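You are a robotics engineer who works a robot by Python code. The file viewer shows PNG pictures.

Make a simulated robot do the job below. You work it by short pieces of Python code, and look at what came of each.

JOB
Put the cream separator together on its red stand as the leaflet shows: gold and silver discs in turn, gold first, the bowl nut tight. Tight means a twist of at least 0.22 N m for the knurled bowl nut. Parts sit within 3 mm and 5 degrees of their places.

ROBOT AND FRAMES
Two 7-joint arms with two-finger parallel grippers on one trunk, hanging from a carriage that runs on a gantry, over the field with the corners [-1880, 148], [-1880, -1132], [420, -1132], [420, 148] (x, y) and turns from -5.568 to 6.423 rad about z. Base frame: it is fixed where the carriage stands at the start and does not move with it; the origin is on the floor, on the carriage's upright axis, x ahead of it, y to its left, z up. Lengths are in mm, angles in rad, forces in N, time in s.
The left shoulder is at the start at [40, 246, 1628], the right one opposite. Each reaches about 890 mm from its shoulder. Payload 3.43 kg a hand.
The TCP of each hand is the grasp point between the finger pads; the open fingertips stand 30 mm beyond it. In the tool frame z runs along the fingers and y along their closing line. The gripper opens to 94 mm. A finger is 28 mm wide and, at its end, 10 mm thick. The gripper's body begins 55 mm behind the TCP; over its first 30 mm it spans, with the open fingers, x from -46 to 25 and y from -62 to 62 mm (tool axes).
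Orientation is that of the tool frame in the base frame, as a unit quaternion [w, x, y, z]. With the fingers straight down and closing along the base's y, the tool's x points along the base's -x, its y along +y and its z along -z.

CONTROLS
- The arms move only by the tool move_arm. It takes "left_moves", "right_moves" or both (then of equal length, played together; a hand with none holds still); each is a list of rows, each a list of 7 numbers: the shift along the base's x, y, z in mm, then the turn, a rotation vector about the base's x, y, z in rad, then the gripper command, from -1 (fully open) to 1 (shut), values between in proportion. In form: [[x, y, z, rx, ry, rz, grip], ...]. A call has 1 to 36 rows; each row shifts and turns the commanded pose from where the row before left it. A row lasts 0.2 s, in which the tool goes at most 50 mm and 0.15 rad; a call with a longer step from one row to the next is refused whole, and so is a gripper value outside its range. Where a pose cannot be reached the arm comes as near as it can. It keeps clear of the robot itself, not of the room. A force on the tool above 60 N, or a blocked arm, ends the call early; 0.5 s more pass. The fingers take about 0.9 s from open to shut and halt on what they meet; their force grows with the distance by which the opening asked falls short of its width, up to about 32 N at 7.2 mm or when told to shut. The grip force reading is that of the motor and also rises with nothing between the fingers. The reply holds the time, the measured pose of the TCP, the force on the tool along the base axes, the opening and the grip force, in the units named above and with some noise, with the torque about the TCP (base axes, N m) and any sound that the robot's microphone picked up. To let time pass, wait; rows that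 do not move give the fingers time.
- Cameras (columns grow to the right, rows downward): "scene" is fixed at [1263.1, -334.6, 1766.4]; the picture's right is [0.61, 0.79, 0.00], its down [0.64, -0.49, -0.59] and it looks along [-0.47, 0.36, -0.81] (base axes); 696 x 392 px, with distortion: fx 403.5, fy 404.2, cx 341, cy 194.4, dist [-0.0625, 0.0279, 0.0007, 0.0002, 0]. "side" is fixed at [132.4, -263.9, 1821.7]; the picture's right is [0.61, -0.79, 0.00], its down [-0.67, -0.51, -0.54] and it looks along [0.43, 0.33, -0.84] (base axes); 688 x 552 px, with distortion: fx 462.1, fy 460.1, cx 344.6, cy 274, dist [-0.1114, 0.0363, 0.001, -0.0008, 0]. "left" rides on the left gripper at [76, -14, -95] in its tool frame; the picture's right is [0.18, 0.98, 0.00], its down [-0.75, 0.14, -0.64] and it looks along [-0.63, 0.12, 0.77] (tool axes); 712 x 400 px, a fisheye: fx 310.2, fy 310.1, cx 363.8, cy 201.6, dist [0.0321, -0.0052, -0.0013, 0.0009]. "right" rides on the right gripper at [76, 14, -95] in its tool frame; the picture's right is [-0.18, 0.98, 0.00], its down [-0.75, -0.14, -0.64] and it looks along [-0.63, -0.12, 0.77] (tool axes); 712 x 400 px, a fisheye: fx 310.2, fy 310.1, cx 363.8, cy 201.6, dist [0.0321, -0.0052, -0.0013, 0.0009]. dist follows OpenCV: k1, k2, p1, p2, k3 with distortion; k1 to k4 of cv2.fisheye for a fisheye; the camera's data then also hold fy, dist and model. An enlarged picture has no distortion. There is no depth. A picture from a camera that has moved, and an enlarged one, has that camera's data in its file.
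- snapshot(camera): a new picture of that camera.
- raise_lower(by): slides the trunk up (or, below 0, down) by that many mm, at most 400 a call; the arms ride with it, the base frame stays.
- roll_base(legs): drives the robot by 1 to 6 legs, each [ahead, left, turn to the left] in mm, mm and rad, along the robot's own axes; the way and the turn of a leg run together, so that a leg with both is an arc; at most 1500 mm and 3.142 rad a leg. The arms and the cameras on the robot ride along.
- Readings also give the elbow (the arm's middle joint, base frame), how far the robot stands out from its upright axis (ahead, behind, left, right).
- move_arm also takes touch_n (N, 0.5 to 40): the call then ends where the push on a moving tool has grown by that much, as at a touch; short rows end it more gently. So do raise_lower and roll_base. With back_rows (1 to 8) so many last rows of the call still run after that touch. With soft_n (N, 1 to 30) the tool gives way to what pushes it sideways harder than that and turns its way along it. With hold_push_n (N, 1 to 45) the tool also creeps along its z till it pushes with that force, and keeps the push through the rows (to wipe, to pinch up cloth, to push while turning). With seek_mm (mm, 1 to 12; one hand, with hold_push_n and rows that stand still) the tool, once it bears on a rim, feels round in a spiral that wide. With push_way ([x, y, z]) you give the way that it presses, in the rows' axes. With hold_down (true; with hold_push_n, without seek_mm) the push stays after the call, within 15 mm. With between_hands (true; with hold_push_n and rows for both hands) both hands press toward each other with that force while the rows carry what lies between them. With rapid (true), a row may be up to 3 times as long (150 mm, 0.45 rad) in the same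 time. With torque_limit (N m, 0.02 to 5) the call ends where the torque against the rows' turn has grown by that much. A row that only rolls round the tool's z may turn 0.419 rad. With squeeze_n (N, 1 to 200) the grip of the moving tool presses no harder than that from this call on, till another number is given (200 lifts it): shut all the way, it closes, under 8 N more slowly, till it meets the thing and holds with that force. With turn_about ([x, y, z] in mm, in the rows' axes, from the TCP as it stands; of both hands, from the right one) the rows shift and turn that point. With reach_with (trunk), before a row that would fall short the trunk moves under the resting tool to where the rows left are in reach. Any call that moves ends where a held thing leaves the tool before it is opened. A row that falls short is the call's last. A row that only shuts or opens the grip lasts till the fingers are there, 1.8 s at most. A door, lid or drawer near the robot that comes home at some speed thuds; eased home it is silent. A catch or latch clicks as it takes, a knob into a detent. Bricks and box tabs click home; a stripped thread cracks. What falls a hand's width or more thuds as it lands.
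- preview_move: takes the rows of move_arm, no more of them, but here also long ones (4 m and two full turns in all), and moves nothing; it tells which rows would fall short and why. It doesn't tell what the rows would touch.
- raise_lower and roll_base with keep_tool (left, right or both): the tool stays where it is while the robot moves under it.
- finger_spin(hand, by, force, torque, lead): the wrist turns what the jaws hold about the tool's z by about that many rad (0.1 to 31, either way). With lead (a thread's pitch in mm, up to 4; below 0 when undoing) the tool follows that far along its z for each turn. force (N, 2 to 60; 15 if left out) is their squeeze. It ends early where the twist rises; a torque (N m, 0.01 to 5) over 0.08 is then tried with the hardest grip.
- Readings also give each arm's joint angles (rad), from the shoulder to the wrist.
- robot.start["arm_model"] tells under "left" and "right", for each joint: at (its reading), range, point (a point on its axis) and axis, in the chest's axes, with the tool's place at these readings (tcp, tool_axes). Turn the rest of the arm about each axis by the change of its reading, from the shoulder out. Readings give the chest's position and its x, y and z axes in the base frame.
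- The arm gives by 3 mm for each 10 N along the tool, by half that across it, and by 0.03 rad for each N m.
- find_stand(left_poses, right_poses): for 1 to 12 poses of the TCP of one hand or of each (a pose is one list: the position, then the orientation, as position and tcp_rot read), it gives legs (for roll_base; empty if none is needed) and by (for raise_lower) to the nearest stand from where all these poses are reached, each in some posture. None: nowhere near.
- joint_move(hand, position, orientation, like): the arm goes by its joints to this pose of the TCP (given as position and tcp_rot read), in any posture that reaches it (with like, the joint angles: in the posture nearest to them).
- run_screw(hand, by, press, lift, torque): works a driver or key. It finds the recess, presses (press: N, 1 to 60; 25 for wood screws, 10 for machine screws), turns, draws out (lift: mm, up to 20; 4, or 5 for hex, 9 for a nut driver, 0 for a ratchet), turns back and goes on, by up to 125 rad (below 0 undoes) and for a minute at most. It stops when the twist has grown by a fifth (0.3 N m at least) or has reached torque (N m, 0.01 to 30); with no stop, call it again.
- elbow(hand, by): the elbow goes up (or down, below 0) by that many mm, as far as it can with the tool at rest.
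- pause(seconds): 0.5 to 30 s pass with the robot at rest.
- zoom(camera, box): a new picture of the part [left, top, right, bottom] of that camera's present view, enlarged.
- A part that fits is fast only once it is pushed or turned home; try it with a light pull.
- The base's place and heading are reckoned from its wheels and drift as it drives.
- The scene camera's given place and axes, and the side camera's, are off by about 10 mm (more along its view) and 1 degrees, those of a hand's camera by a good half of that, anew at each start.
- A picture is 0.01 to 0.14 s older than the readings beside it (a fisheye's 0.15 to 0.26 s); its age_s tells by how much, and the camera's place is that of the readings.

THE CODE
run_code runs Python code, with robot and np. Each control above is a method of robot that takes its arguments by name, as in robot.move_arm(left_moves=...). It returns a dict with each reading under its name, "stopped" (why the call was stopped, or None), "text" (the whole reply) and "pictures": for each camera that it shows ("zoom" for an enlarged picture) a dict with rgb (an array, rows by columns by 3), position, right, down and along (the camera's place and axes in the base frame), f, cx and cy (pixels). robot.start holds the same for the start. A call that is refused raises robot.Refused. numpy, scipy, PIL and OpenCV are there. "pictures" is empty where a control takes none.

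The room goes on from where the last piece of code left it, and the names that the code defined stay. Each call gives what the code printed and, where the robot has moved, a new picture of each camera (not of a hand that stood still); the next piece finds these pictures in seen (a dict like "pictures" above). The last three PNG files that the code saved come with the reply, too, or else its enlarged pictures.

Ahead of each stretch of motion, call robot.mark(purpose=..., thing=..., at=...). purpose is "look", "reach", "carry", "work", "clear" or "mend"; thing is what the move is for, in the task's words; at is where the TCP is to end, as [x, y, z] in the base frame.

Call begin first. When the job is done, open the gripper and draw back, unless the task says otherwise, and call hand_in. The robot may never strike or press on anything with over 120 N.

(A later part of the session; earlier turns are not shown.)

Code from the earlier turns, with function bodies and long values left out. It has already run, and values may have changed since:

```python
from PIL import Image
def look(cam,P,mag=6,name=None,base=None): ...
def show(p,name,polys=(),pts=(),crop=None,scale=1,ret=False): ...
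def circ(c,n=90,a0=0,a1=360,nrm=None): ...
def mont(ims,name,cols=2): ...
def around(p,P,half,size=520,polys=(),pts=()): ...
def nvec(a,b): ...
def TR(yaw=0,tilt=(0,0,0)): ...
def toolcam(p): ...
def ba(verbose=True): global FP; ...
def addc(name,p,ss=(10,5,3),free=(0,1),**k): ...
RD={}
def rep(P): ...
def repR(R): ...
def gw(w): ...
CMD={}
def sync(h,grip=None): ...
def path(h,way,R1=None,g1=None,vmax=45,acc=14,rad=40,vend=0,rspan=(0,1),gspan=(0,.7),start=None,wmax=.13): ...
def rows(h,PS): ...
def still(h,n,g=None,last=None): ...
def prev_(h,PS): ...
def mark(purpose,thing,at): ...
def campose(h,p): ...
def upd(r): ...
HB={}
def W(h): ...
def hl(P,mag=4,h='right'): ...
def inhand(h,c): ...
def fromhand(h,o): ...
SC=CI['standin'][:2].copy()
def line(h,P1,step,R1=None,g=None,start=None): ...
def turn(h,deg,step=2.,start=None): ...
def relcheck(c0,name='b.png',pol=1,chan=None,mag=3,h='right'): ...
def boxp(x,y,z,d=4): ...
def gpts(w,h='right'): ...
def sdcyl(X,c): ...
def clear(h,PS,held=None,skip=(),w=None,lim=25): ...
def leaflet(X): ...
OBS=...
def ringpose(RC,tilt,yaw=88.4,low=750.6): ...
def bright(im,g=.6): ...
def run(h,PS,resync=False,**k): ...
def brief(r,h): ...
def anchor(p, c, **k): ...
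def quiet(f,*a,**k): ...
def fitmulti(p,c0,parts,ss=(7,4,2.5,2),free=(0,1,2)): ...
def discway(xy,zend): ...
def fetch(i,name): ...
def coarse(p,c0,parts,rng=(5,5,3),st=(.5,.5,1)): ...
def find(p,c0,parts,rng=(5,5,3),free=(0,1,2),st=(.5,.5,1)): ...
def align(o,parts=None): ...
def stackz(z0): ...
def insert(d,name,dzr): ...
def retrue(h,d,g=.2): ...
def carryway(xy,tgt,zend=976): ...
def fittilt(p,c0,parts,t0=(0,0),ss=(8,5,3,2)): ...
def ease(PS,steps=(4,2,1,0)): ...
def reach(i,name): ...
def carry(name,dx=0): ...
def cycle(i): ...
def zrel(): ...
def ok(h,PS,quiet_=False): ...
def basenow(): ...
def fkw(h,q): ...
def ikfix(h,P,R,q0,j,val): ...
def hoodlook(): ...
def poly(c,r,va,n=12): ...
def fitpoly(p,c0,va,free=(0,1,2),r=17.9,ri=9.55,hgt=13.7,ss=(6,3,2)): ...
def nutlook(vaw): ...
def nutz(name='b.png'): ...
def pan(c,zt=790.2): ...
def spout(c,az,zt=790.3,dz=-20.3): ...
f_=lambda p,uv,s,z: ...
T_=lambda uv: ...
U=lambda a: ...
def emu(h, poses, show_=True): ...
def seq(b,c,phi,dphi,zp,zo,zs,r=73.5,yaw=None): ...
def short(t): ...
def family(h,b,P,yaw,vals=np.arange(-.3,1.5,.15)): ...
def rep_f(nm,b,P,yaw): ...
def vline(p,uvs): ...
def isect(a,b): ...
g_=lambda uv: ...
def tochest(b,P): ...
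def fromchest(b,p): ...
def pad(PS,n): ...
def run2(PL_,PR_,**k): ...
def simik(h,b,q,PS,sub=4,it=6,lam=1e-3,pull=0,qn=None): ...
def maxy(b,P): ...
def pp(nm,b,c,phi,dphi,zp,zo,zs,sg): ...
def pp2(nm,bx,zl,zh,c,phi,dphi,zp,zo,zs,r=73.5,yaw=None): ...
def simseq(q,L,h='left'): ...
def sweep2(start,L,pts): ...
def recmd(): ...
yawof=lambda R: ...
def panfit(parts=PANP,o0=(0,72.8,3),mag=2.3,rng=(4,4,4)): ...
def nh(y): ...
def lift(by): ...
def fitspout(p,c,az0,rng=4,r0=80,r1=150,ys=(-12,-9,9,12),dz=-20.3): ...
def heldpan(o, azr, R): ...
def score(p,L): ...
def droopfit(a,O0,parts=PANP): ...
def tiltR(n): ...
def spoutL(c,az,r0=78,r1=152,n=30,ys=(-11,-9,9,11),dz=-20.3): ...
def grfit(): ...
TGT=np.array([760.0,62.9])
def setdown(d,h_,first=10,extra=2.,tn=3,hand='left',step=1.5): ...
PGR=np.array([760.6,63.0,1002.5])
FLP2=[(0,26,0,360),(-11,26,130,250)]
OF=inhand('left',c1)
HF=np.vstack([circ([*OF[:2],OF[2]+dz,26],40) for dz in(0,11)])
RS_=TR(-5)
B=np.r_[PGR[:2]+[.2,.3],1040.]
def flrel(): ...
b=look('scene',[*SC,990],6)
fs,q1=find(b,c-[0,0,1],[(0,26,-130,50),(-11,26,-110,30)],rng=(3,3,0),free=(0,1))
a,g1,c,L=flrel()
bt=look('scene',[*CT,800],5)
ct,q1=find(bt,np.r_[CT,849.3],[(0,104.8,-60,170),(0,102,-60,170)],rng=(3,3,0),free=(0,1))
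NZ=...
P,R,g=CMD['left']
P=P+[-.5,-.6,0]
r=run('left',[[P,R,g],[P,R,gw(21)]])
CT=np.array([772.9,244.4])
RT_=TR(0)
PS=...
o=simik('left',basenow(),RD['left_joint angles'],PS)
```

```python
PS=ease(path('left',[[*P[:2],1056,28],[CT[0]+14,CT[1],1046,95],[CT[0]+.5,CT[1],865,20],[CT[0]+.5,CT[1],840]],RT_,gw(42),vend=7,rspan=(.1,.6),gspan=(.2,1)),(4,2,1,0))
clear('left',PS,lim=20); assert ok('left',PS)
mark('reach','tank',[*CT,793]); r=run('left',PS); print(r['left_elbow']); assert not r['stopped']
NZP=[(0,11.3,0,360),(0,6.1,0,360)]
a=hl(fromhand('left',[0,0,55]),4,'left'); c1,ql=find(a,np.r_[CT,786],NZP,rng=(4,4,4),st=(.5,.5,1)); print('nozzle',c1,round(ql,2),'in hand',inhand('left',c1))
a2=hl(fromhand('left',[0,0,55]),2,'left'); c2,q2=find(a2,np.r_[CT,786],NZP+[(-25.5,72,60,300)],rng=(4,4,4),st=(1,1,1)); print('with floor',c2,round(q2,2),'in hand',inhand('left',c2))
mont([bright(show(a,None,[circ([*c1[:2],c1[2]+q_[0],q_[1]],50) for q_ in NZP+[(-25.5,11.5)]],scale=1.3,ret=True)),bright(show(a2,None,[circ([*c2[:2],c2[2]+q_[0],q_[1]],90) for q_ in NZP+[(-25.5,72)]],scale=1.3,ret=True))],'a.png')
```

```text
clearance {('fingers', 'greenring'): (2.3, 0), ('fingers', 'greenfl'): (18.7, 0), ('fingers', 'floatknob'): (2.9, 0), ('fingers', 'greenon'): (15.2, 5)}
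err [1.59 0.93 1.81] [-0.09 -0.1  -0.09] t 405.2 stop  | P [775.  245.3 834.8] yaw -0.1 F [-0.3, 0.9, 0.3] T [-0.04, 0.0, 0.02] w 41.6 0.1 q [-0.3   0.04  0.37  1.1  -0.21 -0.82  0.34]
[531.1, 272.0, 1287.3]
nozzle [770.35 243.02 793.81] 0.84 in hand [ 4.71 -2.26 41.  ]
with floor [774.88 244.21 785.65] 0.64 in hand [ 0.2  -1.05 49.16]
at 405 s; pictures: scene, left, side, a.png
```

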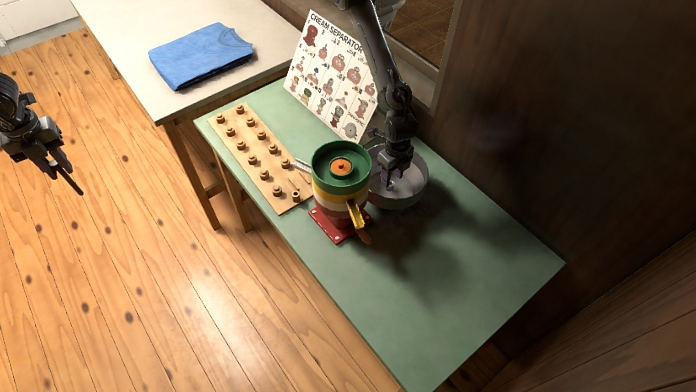

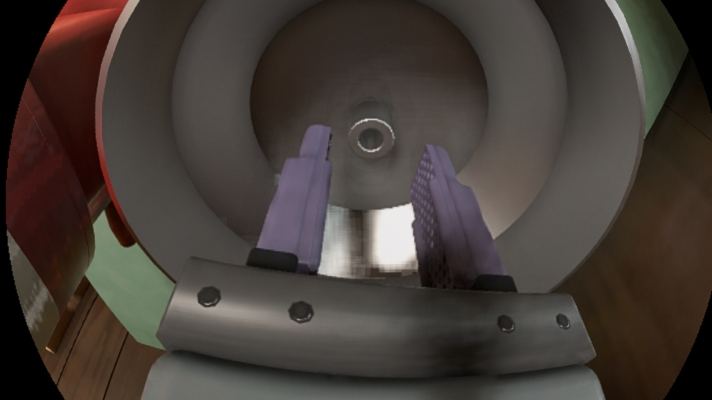

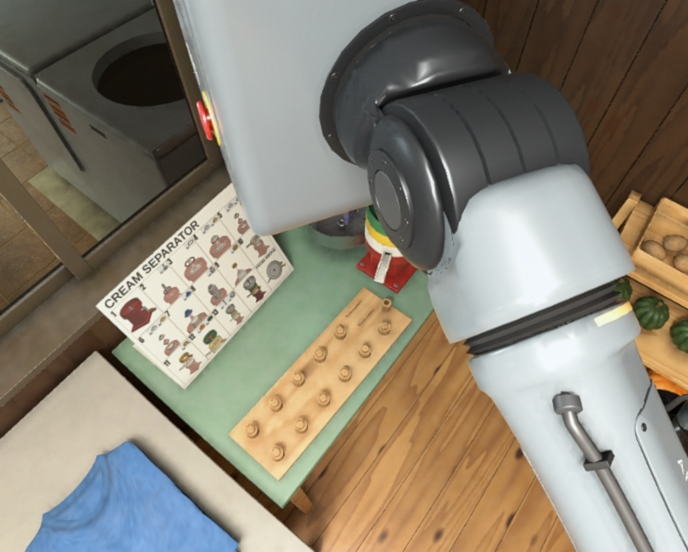

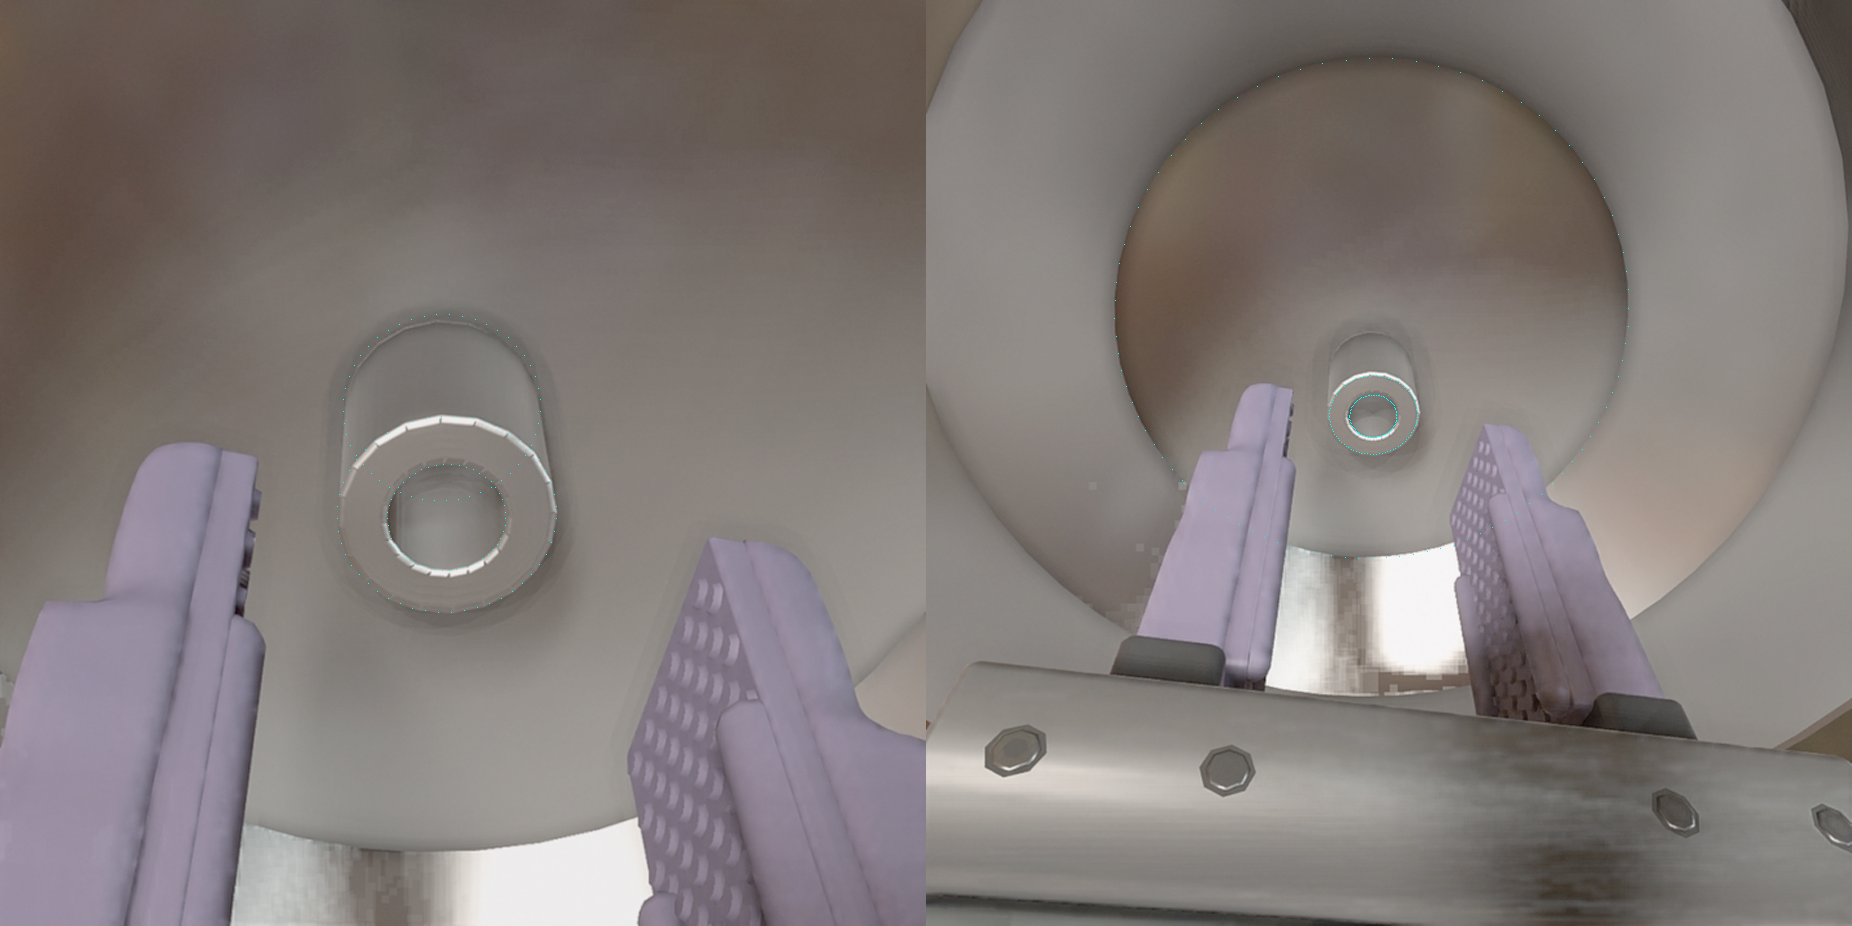

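```python
b=look('scene',[*SC,985],6); fs,q1=find(b,np.r_[PGR[:2],981.5],[(0,26,40,240),(13,6.8,0,360)],rng=(3,3,0),free=(0,1)); print('float in cover',fs,q1)
Image.fromarray(bright(around(b,[*SC,985],50,800,[circ([*fs,26],60)]))).save('b.png')
o=inhand('left',c2); P=CMD['left'][0]+RT_.apply([o[0],o[1]+.45,41.3]); print(P)
PS=path('left',[[*P[:2],P[2]+28,8],P],RT_); PS+=still('left',1,1,PS[-1]); assert ok('left',PS)
r=run('left',PS,squeeze_n=200); print(r['left_elbow']); assert not r['stopped'] and 20<r['left_gripper_width']<25
TKP=[(-25.3,72,60,300),(0,12,100,260),(0,6.4,0,360),(14,102,100,140),(14,102,220,260)]
def tkfit(o0=(0,-.45,7.9)):
    a=hl(fromhand('left',[5,0,25]),1.8,'left'); c,ql=find(a,fromhand('left',o0),TKP[:3],rng=(3,3,3),st=(1,1,1)); y,q2=fittilt(a,c,TKP[:3],ss=(6,4,3,2)); n=nvec(*y[3:])
    print('tank',y[:3].round(2),'tilt',np.degrees(y[3:]).round(2),'q',round(ql,2),round(q2,2),'in hand',inhand('left',y).round(2),np.degrees(nh(y)[:2]).round(2)); return y,a,[circ([*(y[:3]+n*q_[0]),q_[1]],90,nrm=n) for q_ in TKP[:4]]
y,a,L=tkfit(); OT=inhand('left',y)
Image.fromarray(bright(show(a,None,L,scale=1.4,ret=True))).save('a.png')
```

```text
float in cover [758.78  63.8  981.5 ] 0.6166666666666667
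crop scene (226, 75, 466, 314) 3.34
[773.2 243.8 791.7]
err [0.69 2.11 1.52] [ 0.03 -0.01  0.12] t 407.5 stop  | P [773.9 245.9 793.2] yaw 0.1 F [0.2, -0.1, 1.0] T [-0.02, -0.04, 0.08] w 21.8 32.0 q [-0.18  0.08  0.35  0.81 -0.17 -0.66  0.31]
[574.0, 259.4, 1283.5]
tank [773.68 245.51 785.48] tilt [0.29 0.01] q 0.82 0.81 in hand [ 0.21 -0.4   7.74] [-0.3   0.05]
at 408 s; pictures: scene, left, side, b.png, a.png
```

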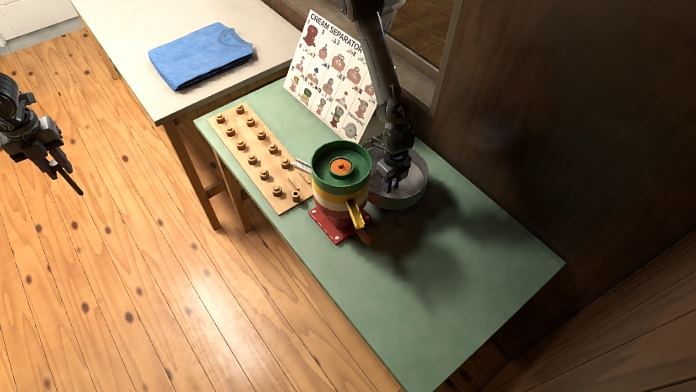

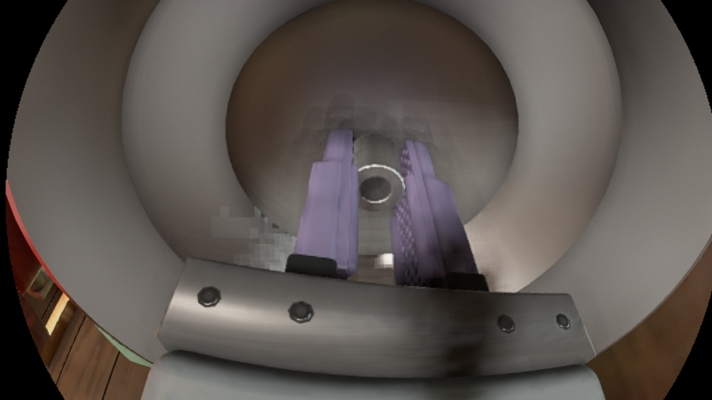

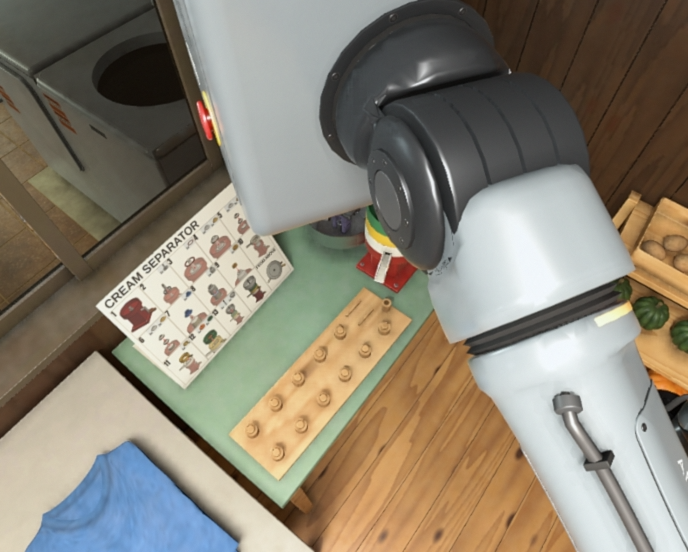

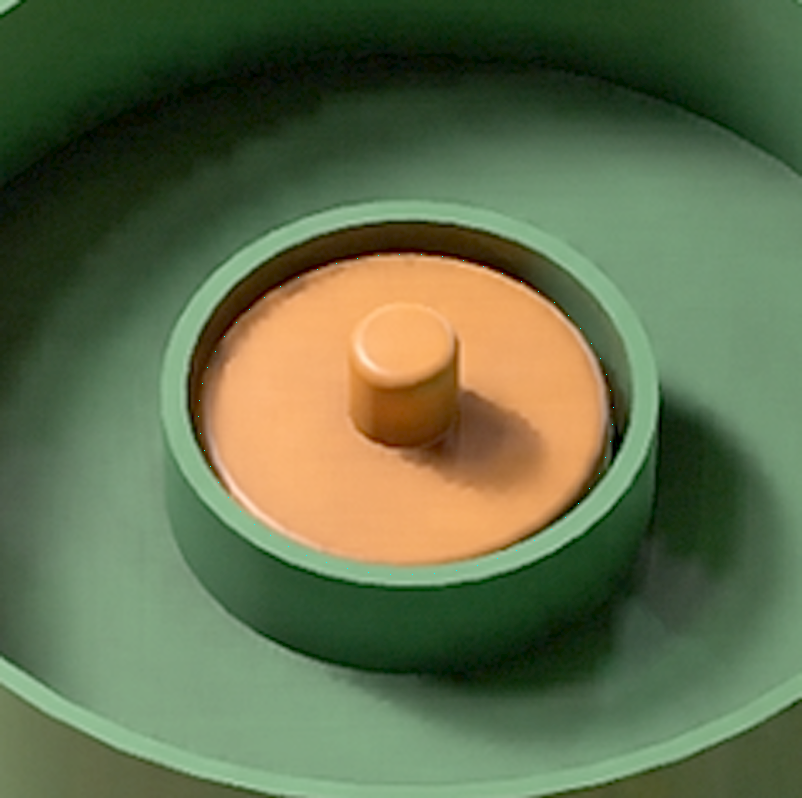

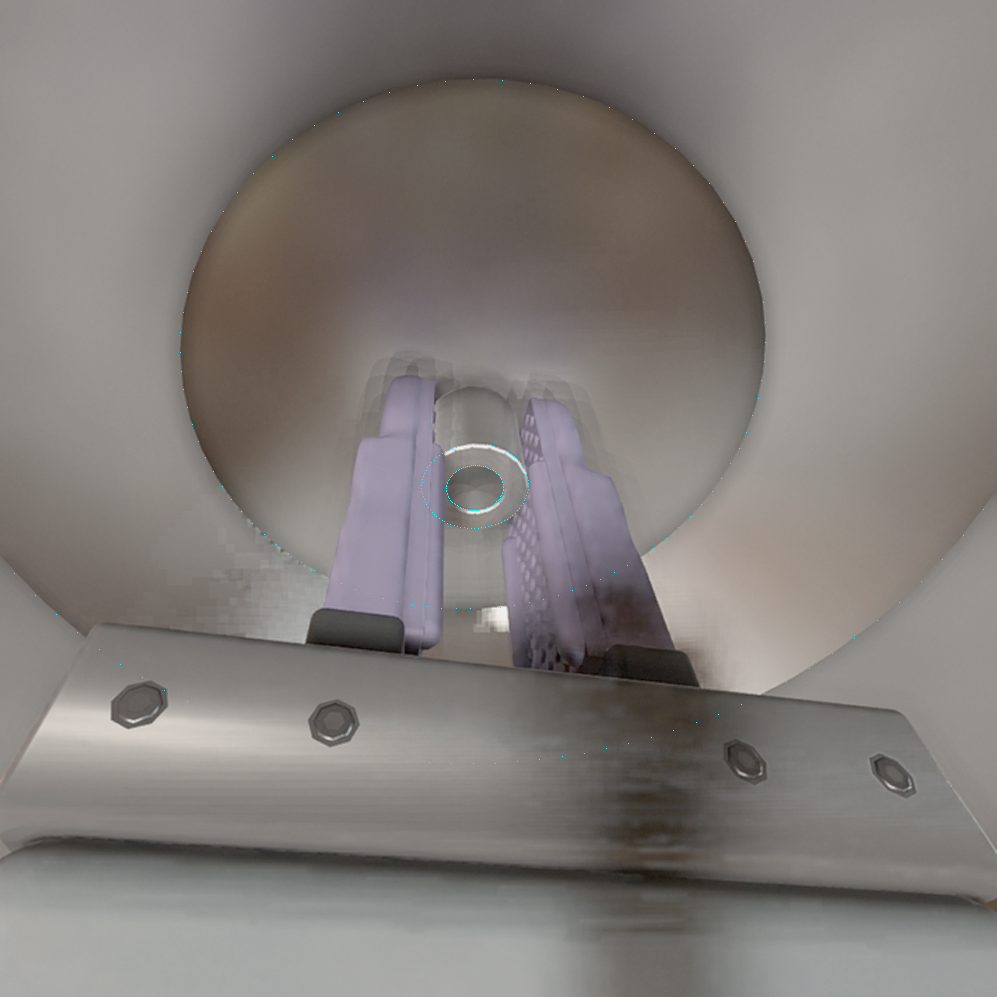

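```python
for k in('tank','nozzle','tankfloor'): OBS.pop(k,None)
OBS['stackout']=(*SC,858,1003,76)
HT=np.vstack([circ([0,0,-dz,r_],120) for dz,r_ in[(65.3,105),(50,105),(35,105),(24,105),(13,105),(3,97.5),(-8,90),(-18,82.5),(-28.5,75),(-34.6,71)]])+OT
P0=CMD['left'][0]; RS_=TR(-5); B=np.r_[TGT+[.7,.3],1040.]
PS=[[P0+d,RT_,1.] for d in([0,.5,2],[1,4,4.5],[3.5,10,8])]
PS+=ease(path('left',[[P0[0]+34,P0[1]+16,845,40],[P0[0]+42,P0[1]+12,1068,50],[*B[:2],1068,25],[*B[:2],B[2]+18+3]],RS_,vend=5,vmax=40,acc=11,rspan=(.3,.9),start=PS[-1]),(2,1,0,0)); print(len(PS),PS[-1][0])
clear('left',PS,held=HT,w=22,lim=30); clear('left',PS[:1]+PS[3:],held=HT,w=22,lim=0)
print([round(float(sdcyl(p[0]+p[1].apply(HT),OBS['stackout']).min()),1) for p in PS])
o=simik('left',basenow(),RD['left_joint angles'],PS); print([(x[1].round().tolist(),round(float(x[0][1]),2)) for x in o[::3]],o[-1][0],min(x[0][5] for x in o),max(x[1][1] for x in o))
print(ok('left',PS))
```

```text
23 [ 760.7   63.2 1058. ]
clearance {('fingers', 'table'): (12.8, 0), ('held', 'stand'): (8.1, 1), ('held', 'standfloor'): (8.1, 1), ('held', 'column'): (26.2, 0), ('held', 'table'): (0.4, 0), ('held', 'stackout'): (5.9, 1), ('held', 'whitefl'): (17.3, 5), ('held', 'whiteon'): (18.2, 5), ('held', 'goldon'): (21.2, 8), ('held', 'goldfl'): (21.1, 6), ('held', 'greenon'): (12.7, 22), ('held', 'greenfl'): (21.2, 8), ('held', 'floatknob'): (29.7, 15), ('fingers', 'stackout'): (25.0, 20)}
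clearance {}
[6.8, 5.9, 10.3, 11.4, 14.5, 18.6, 20.8, 20.5, 20.2, 19.9, 36.1, 39.8, 29.5, 22.7, 22.7, 22.7, 22.7, 21.2, 15.7, 13.7, 12.7, 12.7, 12.7]
[([572.0, 260.0, 1284.0], 0.07), ([565.0, 267.0, 1285.0], 0.08), ([524.0, 278.0, 1291.0], 0.04), ([477.0, 244.0, 1298.0], -0.13), ([462.0, 196.0, 1302.0], -0.28), ([457.0, 262.0, 1307.0], -0.08), ([487.0, 285.0, 1302.0], 0.04), ([488.0, 286.0, 1301.0], 0.05)] [-0.44  0.05 -0.03  1.96 -0.46 -1.5   0.97] -1.5251067190407213 286.076012029947
True
at 408 s; pictures: scene, side
```

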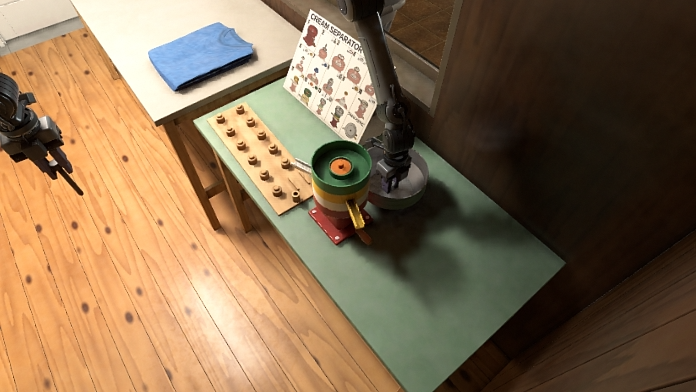

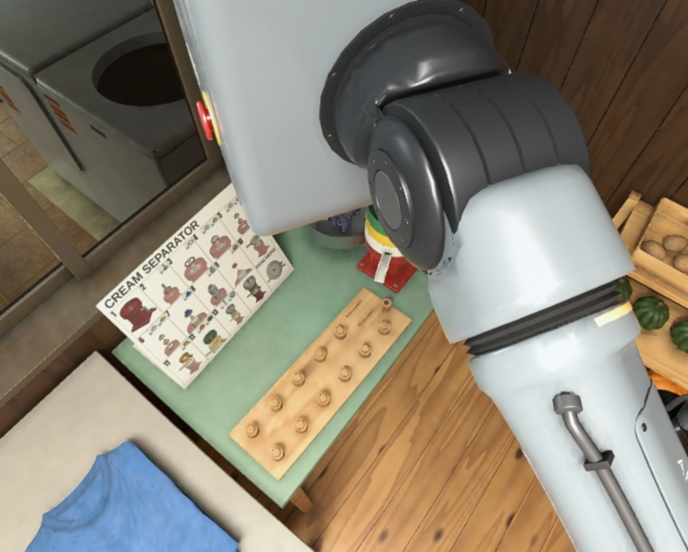

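```python
mark('carry','tank',B); r=run('left',PS); print(r['left_elbow'])
y,a,L=tkfit(OT)
b=look('scene',[*SC,1045],4.2); rz=look('right',[*SC,1000],8,base=HB['right'])
TSC=[(0,104.8,-135,65),(0,102,-135,65),(-52,104.8,-95,20)]
ps,q1=find(b,y[:3]+[0,0,64.3],TSC,rng=(3,3,3)); print('scene tank rim',ps,q1)
for zz in(-1,0,1): print(fitmulti(b,np.r_[ps[:2],y[2]+64.3+zz],TSC[:2],free=(0,1)))
Image.fromarray(bright(show(b,None,[circ([*ps,104.8],100),circ([*ps[:2],ps[2]-52,104.8],100),circ([*PGR[:2],966.5,75],100)],scale=2,ret=True))).save('a.png')
Image.fromarray(bright(np.rot90(show(rz,None,[circ([*ps[:2],ps[2]-52,104.8],100),circ([*ps[:2],ps[2]-93.8,75],100),circ([*PGR,75],100)],scale=1.5,ret=True),2).copy())).save('b.png')
```

```text
err [  48.17  194.3  -136.05] [-0.1  0.1  4.9] t 412.1 stop stopped in row 10 (left hand): the arm was blocked (forearm on something outside); the commanded pose is now t | P [808.9 257.5 922. ] yaw -0.1 F [1.2, 0.4, -3.8] T [0.03, -0.02, 0.0] w 21.8 31.7 q [ 0.05  0.99 -1.07  1.44 -0.53 -0.47  2.06]
    ['the left forearm leant on something, up to 40 N', 'stops so far: 1']
[742.1, 433.2, 1413.1]
tank [808.63 257.01 914.4 ] tilt [0.47 0.16] q 0.71 0.71 in hand [ 0.23 -0.47  7.55] [-0.38  0.06]
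scene tank rim [814.11 251.34 989.16] 0.45555555555555555
(array([810.67, 257.28, 977.7 ]), 0.19166666666666668)
(array([811.29, 257.04, 978.7 ]), 0.19166666666666668)
(array([808.73, 257.18, 979.7 ]), 0.525)
at 412 s; pictures: scene, left, side, a.png, b.png
```

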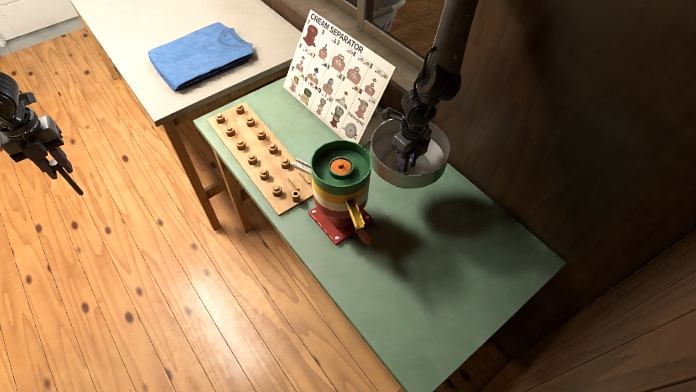

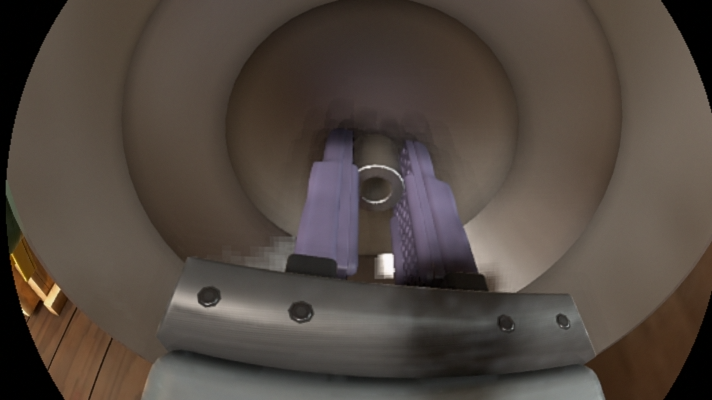

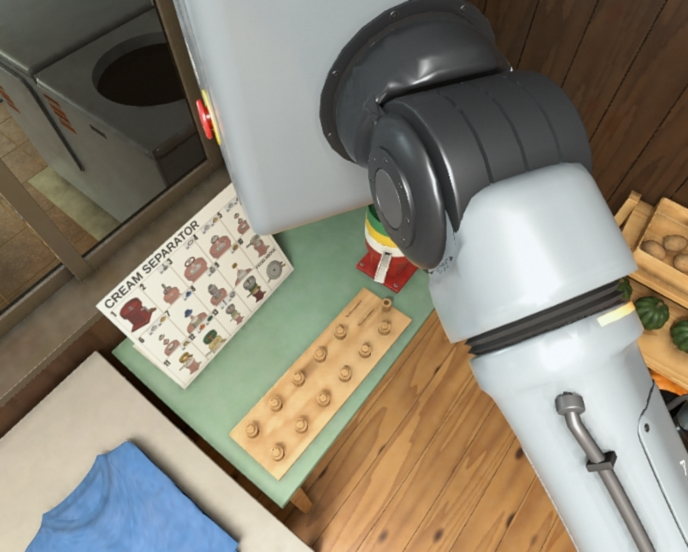

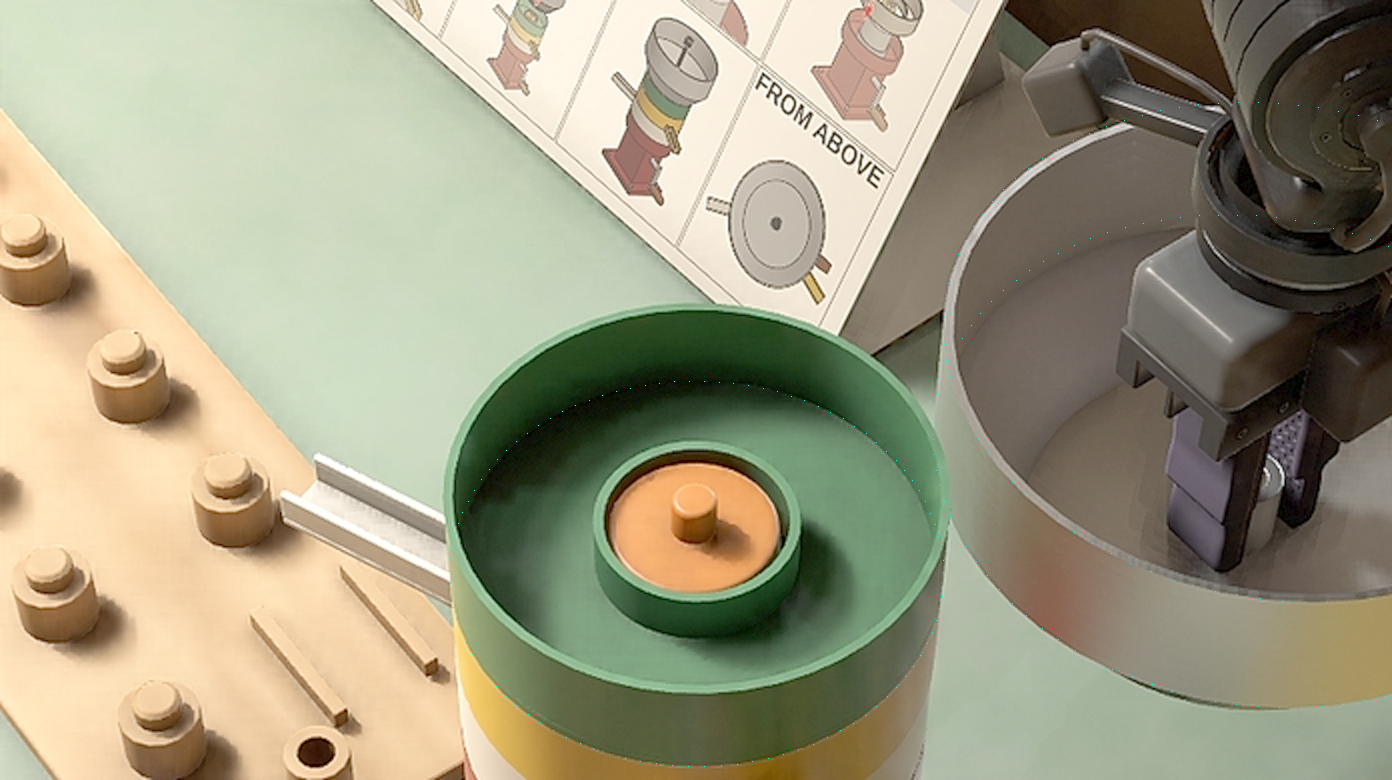

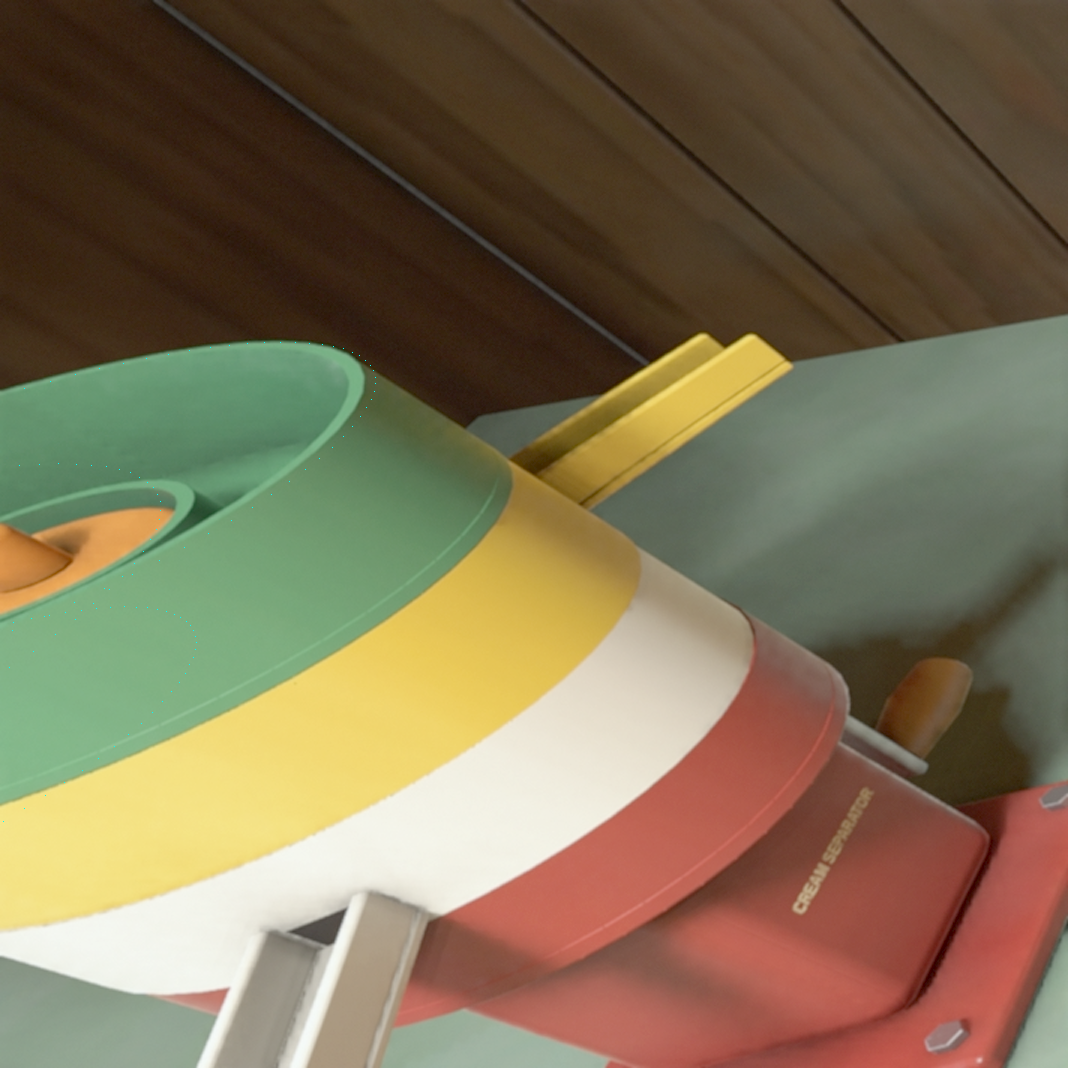

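```python
print(r['stopped']); print(CMD['left'][0],RD['left_position'],RD['chest position'],RD['stands out'])
b=basenow(); P0=CMD['left'][0].copy(); CMD['left'][1]=TR(0); print(maxy(b,P0))
PA=path('left',[[905,245,P0[2],70],[968,150,P0[2]+6]],TR(-5),vmax=30,acc=8)
o=simik('left',b,RD['left_joint angles'],PA)
for p,x in zip(PA,o): print(p[0].round(),'el',x[1].round(),x[0].round(2),'maxy %.0f'%maxy(b,p[0])[0])
clear('left',PA,held=HT,w=22,lim=40)
PB=ease(path('left',[[962,128,1068,60],[*B[:2],1068,25],[*B[:2],B[2]+21]],RS_,vend=5,vmax=36,acc=10,start=PA[-1]),(2,1,0,0))
o2=simik('left',b,o[-1][0],PB)
for p,x in list(zip(PB,o2))[::2]: print(p[0].round(),'el',x[1].round(),x[0].round(2),'maxy %.0f'%maxy(b,p[0])[0])
clear('left',PA+PB,held=HT,w=22,lim=40); print(ok('left',PA),ok('left',PA+PB))
```

```text
stopped in row 10 (left hand): the arm was blocked (forearm on something outside); the commanded pose is now the measured one
[808.87 257.5  921.95] [810.2, 257.7, 921.7] [419.7, 21.8, 1620.2] [343.0, 94.0, 589.0, 641.0]
(np.float64(445.30919678017733), np.float64(558.9790114458634))
[814. 257. 922.] el [ 742.  428. 1413.] [ 0.06  0.99 -1.07  1.44 -0.54 -0.47  2.07] maxy 444
[826. 255. 922.] el [ 746.  424. 1411.] [ 0.08  0.98 -1.06  1.41 -0.56 -0.45  2.06] maxy 440
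[844. 253. 922.] el [ 751.  417. 1409.] [ 0.12  0.97 -1.05  1.37 -0.59 -0.43  2.04] maxy 433
[868. 247. 922.] el [ 759.  406. 1404.] [ 0.17  0.94 -1.05  1.3  -0.64 -0.41  2.02] maxy 422
[893. 235. 923.] el [ 768.  390. 1399.] [ 0.24  0.9  -1.04  1.22 -0.69 -0.39  1.98] maxy 408
[915. 219. 924.] el [ 777.  372. 1393.] [ 0.3   0.85 -1.04  1.15 -0.73 -0.39  1.95] maxy 392
[934. 200. 925.] el [ 786.  351. 1387.] [ 0.36  0.8  -1.05  1.08 -0.77 -0.39  1.93] maxy 374
[948. 179. 926.] el [ 794.  331. 1383.] [ 0.42  0.75 -1.05  1.01 -0.8  -0.39  1.9 ] maxy 356
[959. 164. 927.] el [ 799.  315. 1380.] [ 0.45  0.71 -1.06  0.96 -0.81 -0.4   1.89] maxy 342
[965. 154. 928.] el [ 802.  304. 1379.] [ 0.48  0.68 -1.06  0.92 -0.82 -0.4   1.88] maxy 333
[968. 150. 928.] el [ 804.  299. 1378.] [ 0.49  0.67 -1.06  0.9  -0.83 -0.4   1.87] maxy 329
clearance {('held', 'stand'): (36.2, 0), ('held', 'whiteon'): (20.5, 0), ('held', 'whitefl'): (33.4, 0), ('held', 'goldon'): (20.5, 0), ('held', 'goldfl'): (20.5, 0), ('held', 'greenon'): (20.5, 0), ('held', 'greenfl'): (20.5, 0), ('held', 'stackout'): (19.5, 0), ('held', 'goldspout'): (37.3, 10)}
[968. 149. 935.] el [ 804.  305. 1381.] [ 0.49  0.69 -1.05  0.94 -0.84 -0.41  1.89] maxy 334
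[966. 142. 978.] el [ 809.  331. 1398.] [ 0.48  0.78 -1.01  1.14 -0.95 -0.48  2.01] maxy 361
[ 957.  130. 1041.] el [ 815.  356. 1420.] [ 0.49  0.87 -0.95  1.4  -1.12 -0.53  2.21] maxy 391
[ 915.  113. 1068.] el [ 810.  367. 1423.] [ 0.46  0.91 -0.94  1.6  -1.21 -0.6   2.39] maxy 405
[ 847.   91. 1068.] el [ 798.  368. 1409.] [ 0.39  0.88 -0.97  1.77 -1.23 -0.71  2.56] maxy 409
[ 785.   71. 1068.] el [ 785.  358. 1391.] [ 0.35  0.82 -1.02  1.87 -1.27 -0.82  2.71] maxy 406
[ 761.   63. 1061.] el [ 778.  352. 1381.] [ 0.32  0.79 -1.05  1.89 -1.26 -0.87  2.74] maxy 402
[ 761.   63. 1058.] el [ 777.  352. 1380.] [ 0.32  0.79 -1.05  1.88 -1.25 -0.87  2.72] maxy 401
[ 761.   63. 1058.] el [ 777.  352. 1380.] [ 0.32  0.79 -1.05  1.88 -1.25 -0.87  2.72] maxy 401
clearance {('held', 'stand'): (36.2, 0), ('held', 'whiteon'): (20.5, 0), ('held', 'whitefl'): (33.4, 0), ('held', 'goldon'): (20.5, 0), ('held', 'goldfl'): (20.5, 0), ('held', 'greenon'): (12.7, 27), ('held', 'greenfl'): (20.5, 0), ('held', 'stackout'): (12.7, 27), ('held', 'goldspout'): (34.7, 12), ('fingers', 'stackout'): (25.0, 25), ('held', 'greenring'): (36.7, 21), ('fingers', 'greenon'): (35.0, 19), ('held', 'floatknob'): (29.7, 20), ('fingers', 'floatknob'): (32.2, 25), ('fingers', 'greenring'): (39.0, 25)}
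True True
at 412 s; pictures: scene, side
```

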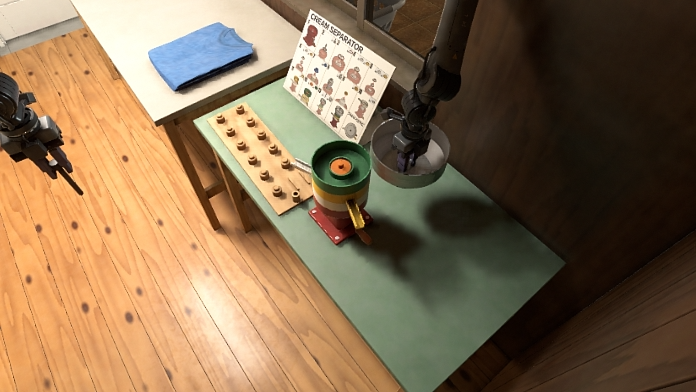

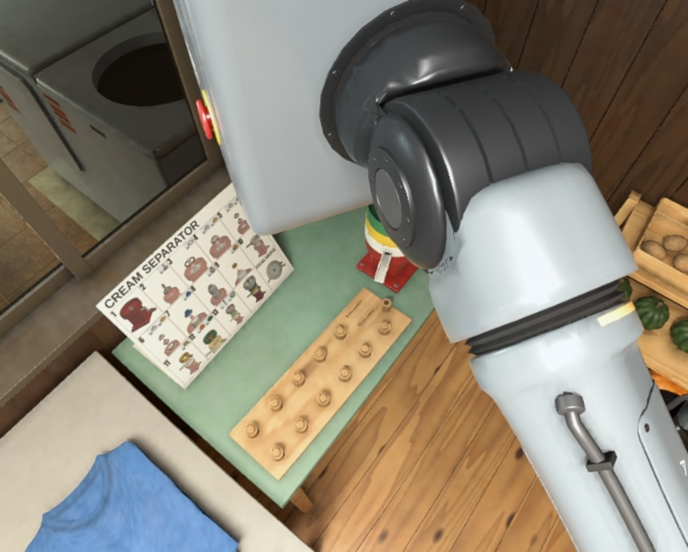

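```python
RS_=TR(-30)
PA=path('left',[[905,245,P0[2],70],[968,150,P0[2]+6]],RS_,vmax=30,acc=8,rspan=(.25,1))
o=simik('left',b,RD['left_joint angles'],PA); print([round(x[1][1]) for x in o],o[-1][0]); assert ok('left',PA)
mark('mend','tank',PA[-1][0]); r=run('left',PA); print(r['left_elbow'])
y,a,L=tkfit(OT)
PB=ease(path('left',[[962,128,1068,60],[*B[:2],1068,25],[*B[:2],B[2]+21]],RS_,vend=5,vmax=36,acc=10),(2,1,0,0))
o2=simik('left',basenow(),RD['left_joint angles'],PB); print([round(x[1][1]) for x in o2],o2[-1][0],[round(maxy(b,p[0])[0]) for p in PB]); print(ok('left',PB))
```

```text
[428, 424, 417, 406, 390, 371, 350, 329, 313, 302, 297] [ 0.55  0.69 -1.19  0.91 -0.81 -0.34  1.52]
err [0.95 0.91 1.16] [-0.07 -0.22  0.16] t 414.8 stop  | P [968.9 150.9 929.1] yaw -29.8 F [-0.4, -0.7, -3.7] T [0.02, 0.01, 0.01] w 21.8 31.9 q [ 0.55  0.68 -1.19  0.9  -0.8  -0.34  1.51]
    ['the left forearm leant on something, up to 10 N', 'stops so far: 1']
[813.7, 295.4, 1388.8]
tank [968.66 150.39 921.44] tilt [ 0.31 -0.41] q 0.67 0.69 in hand [ 0.02 -0.61  7.67] [-0.69 -0.15]
[302, 314, 329, 344, 355, 362, 366, 367, 366, 361, 355, 350, 348, 348, 348, 348, 348] [ 0.41  0.81 -1.18  1.88 -1.19 -0.84  2.33] [334, 345, 361, 378, 391, 399, 405, 408, 409, 408, 406, 404, 402, 401, 401, 401, 401]
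True
at 415 s; pictures: scene, left, side, 928_zoom.png
```

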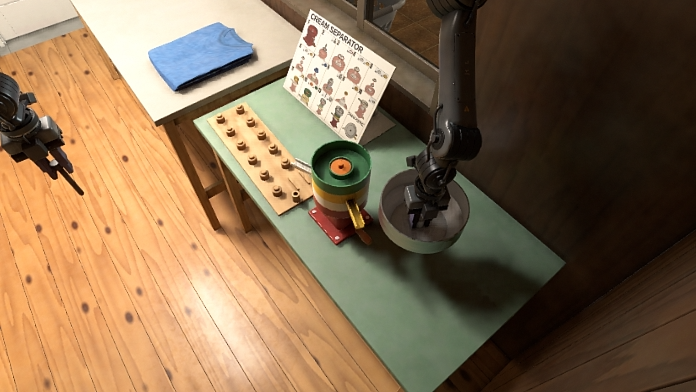

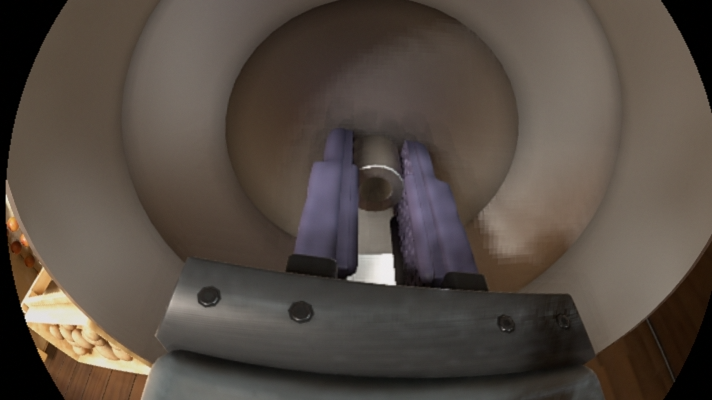

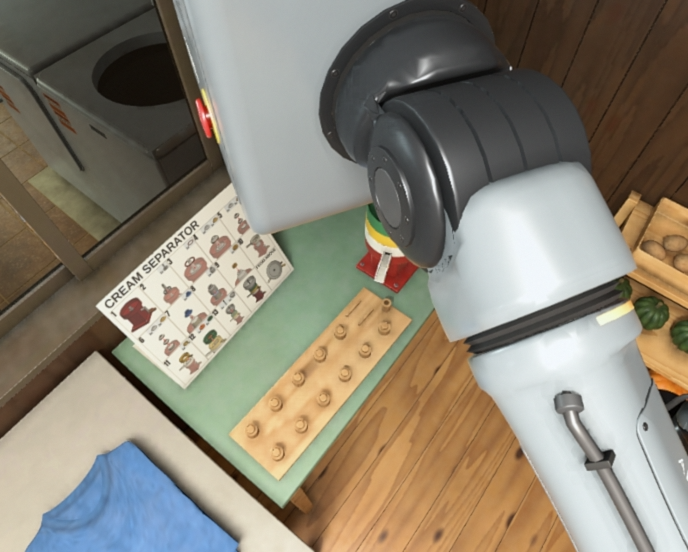

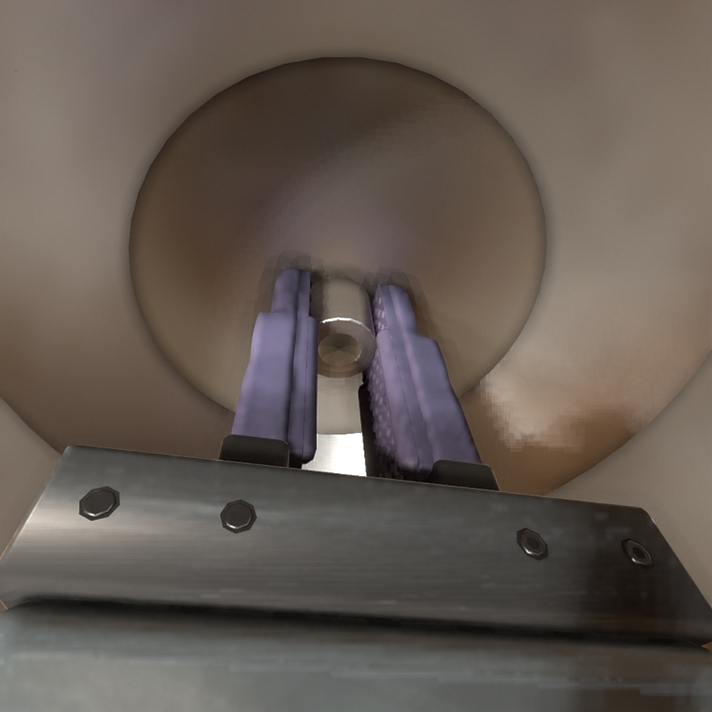

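```python
clear('left',PB,held=HT,w=22,lim=25)
mark('carry','tank',B); r=run('left',PB); print(r['left_elbow']); assert not r['stopped']
y,a,L=tkfit(OT)
b=look('scene',[*SC,1060],4.2); rz=look('right',[*SC,1000],8,base=HB['right'])
TSC=[(0,104.8,-135,65),(0,102,-135,65),(-52,104.8,-95,20)]
ps,q1=find(b,y[:3]+[0,0,64.3],TSC,rng=(3,3,3)); print('scene tank rim',ps,q1,fittilt(b,ps,TSC,ss=(4,3,2)))
for zz in(-1,0,1): print(fitmulti(b,np.r_[ps[:2],y[2]+64.3+zz],TSC[:2],free=(0,1)))
Image.fromarray(bright(show(b,None,[circ([*ps,104.8],100),circ([*ps[:2],ps[2]-52,104.8],100),circ([*PGR[:2],966.5,75],100)],scale=2,ret=True))).save('a.png')
Image.fromarray(bright(np.rot90(show(rz,None,[circ([*ps[:2],ps[2]-52,104.8],100),circ([*ps[:2],ps[2]-93.8,75],100),circ([*PGR,75],100)],scale=1.5,ret=True),2).copy())).save('b.png')
```

```text
clearance {('held', 'greenon'): (12.7, 16), ('held', 'stackout'): (12.7, 16)}
err [-0.96  1.97  0.31] [-0.08 -0.13  0.23] t 418.2 stop  | P [ 759.7   65.2 1058.3] yaw -29.8 F [-0.4, -0.1, -4.4] T [-0.03, -0.03, 0.02] w 21.8 31.5 q [ 0.4   0.81 -1.16  1.88 -1.19 -0.84  2.31]
    ['stops so far: 1']
[790.4, 350.0, 1390.5]
tank [ 759.22   64.83 1050.91] tilt [-0.12 -0.05] q 0.79 0.81 in hand [ 0.3  -0.55  7.39] [-0.08 -0.1 ]
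scene tank rim [ 760.26   64.46 1116.23] 0.7888888888888889 (array([ 760.1 ,   64.57, 1114.91,   -0.01,    0.01]), 0.8944444444444445)
(array([ 758.84,   65.58, 1114.21]), 0.9416666666666667)
(array([ 759.46,   65.09, 1115.21]), 0.95)
(array([ 760.08,   64.6 , 1116.21]), 0.975)
at 418 s; pictures: scene, left, side, a.png, b.png
```

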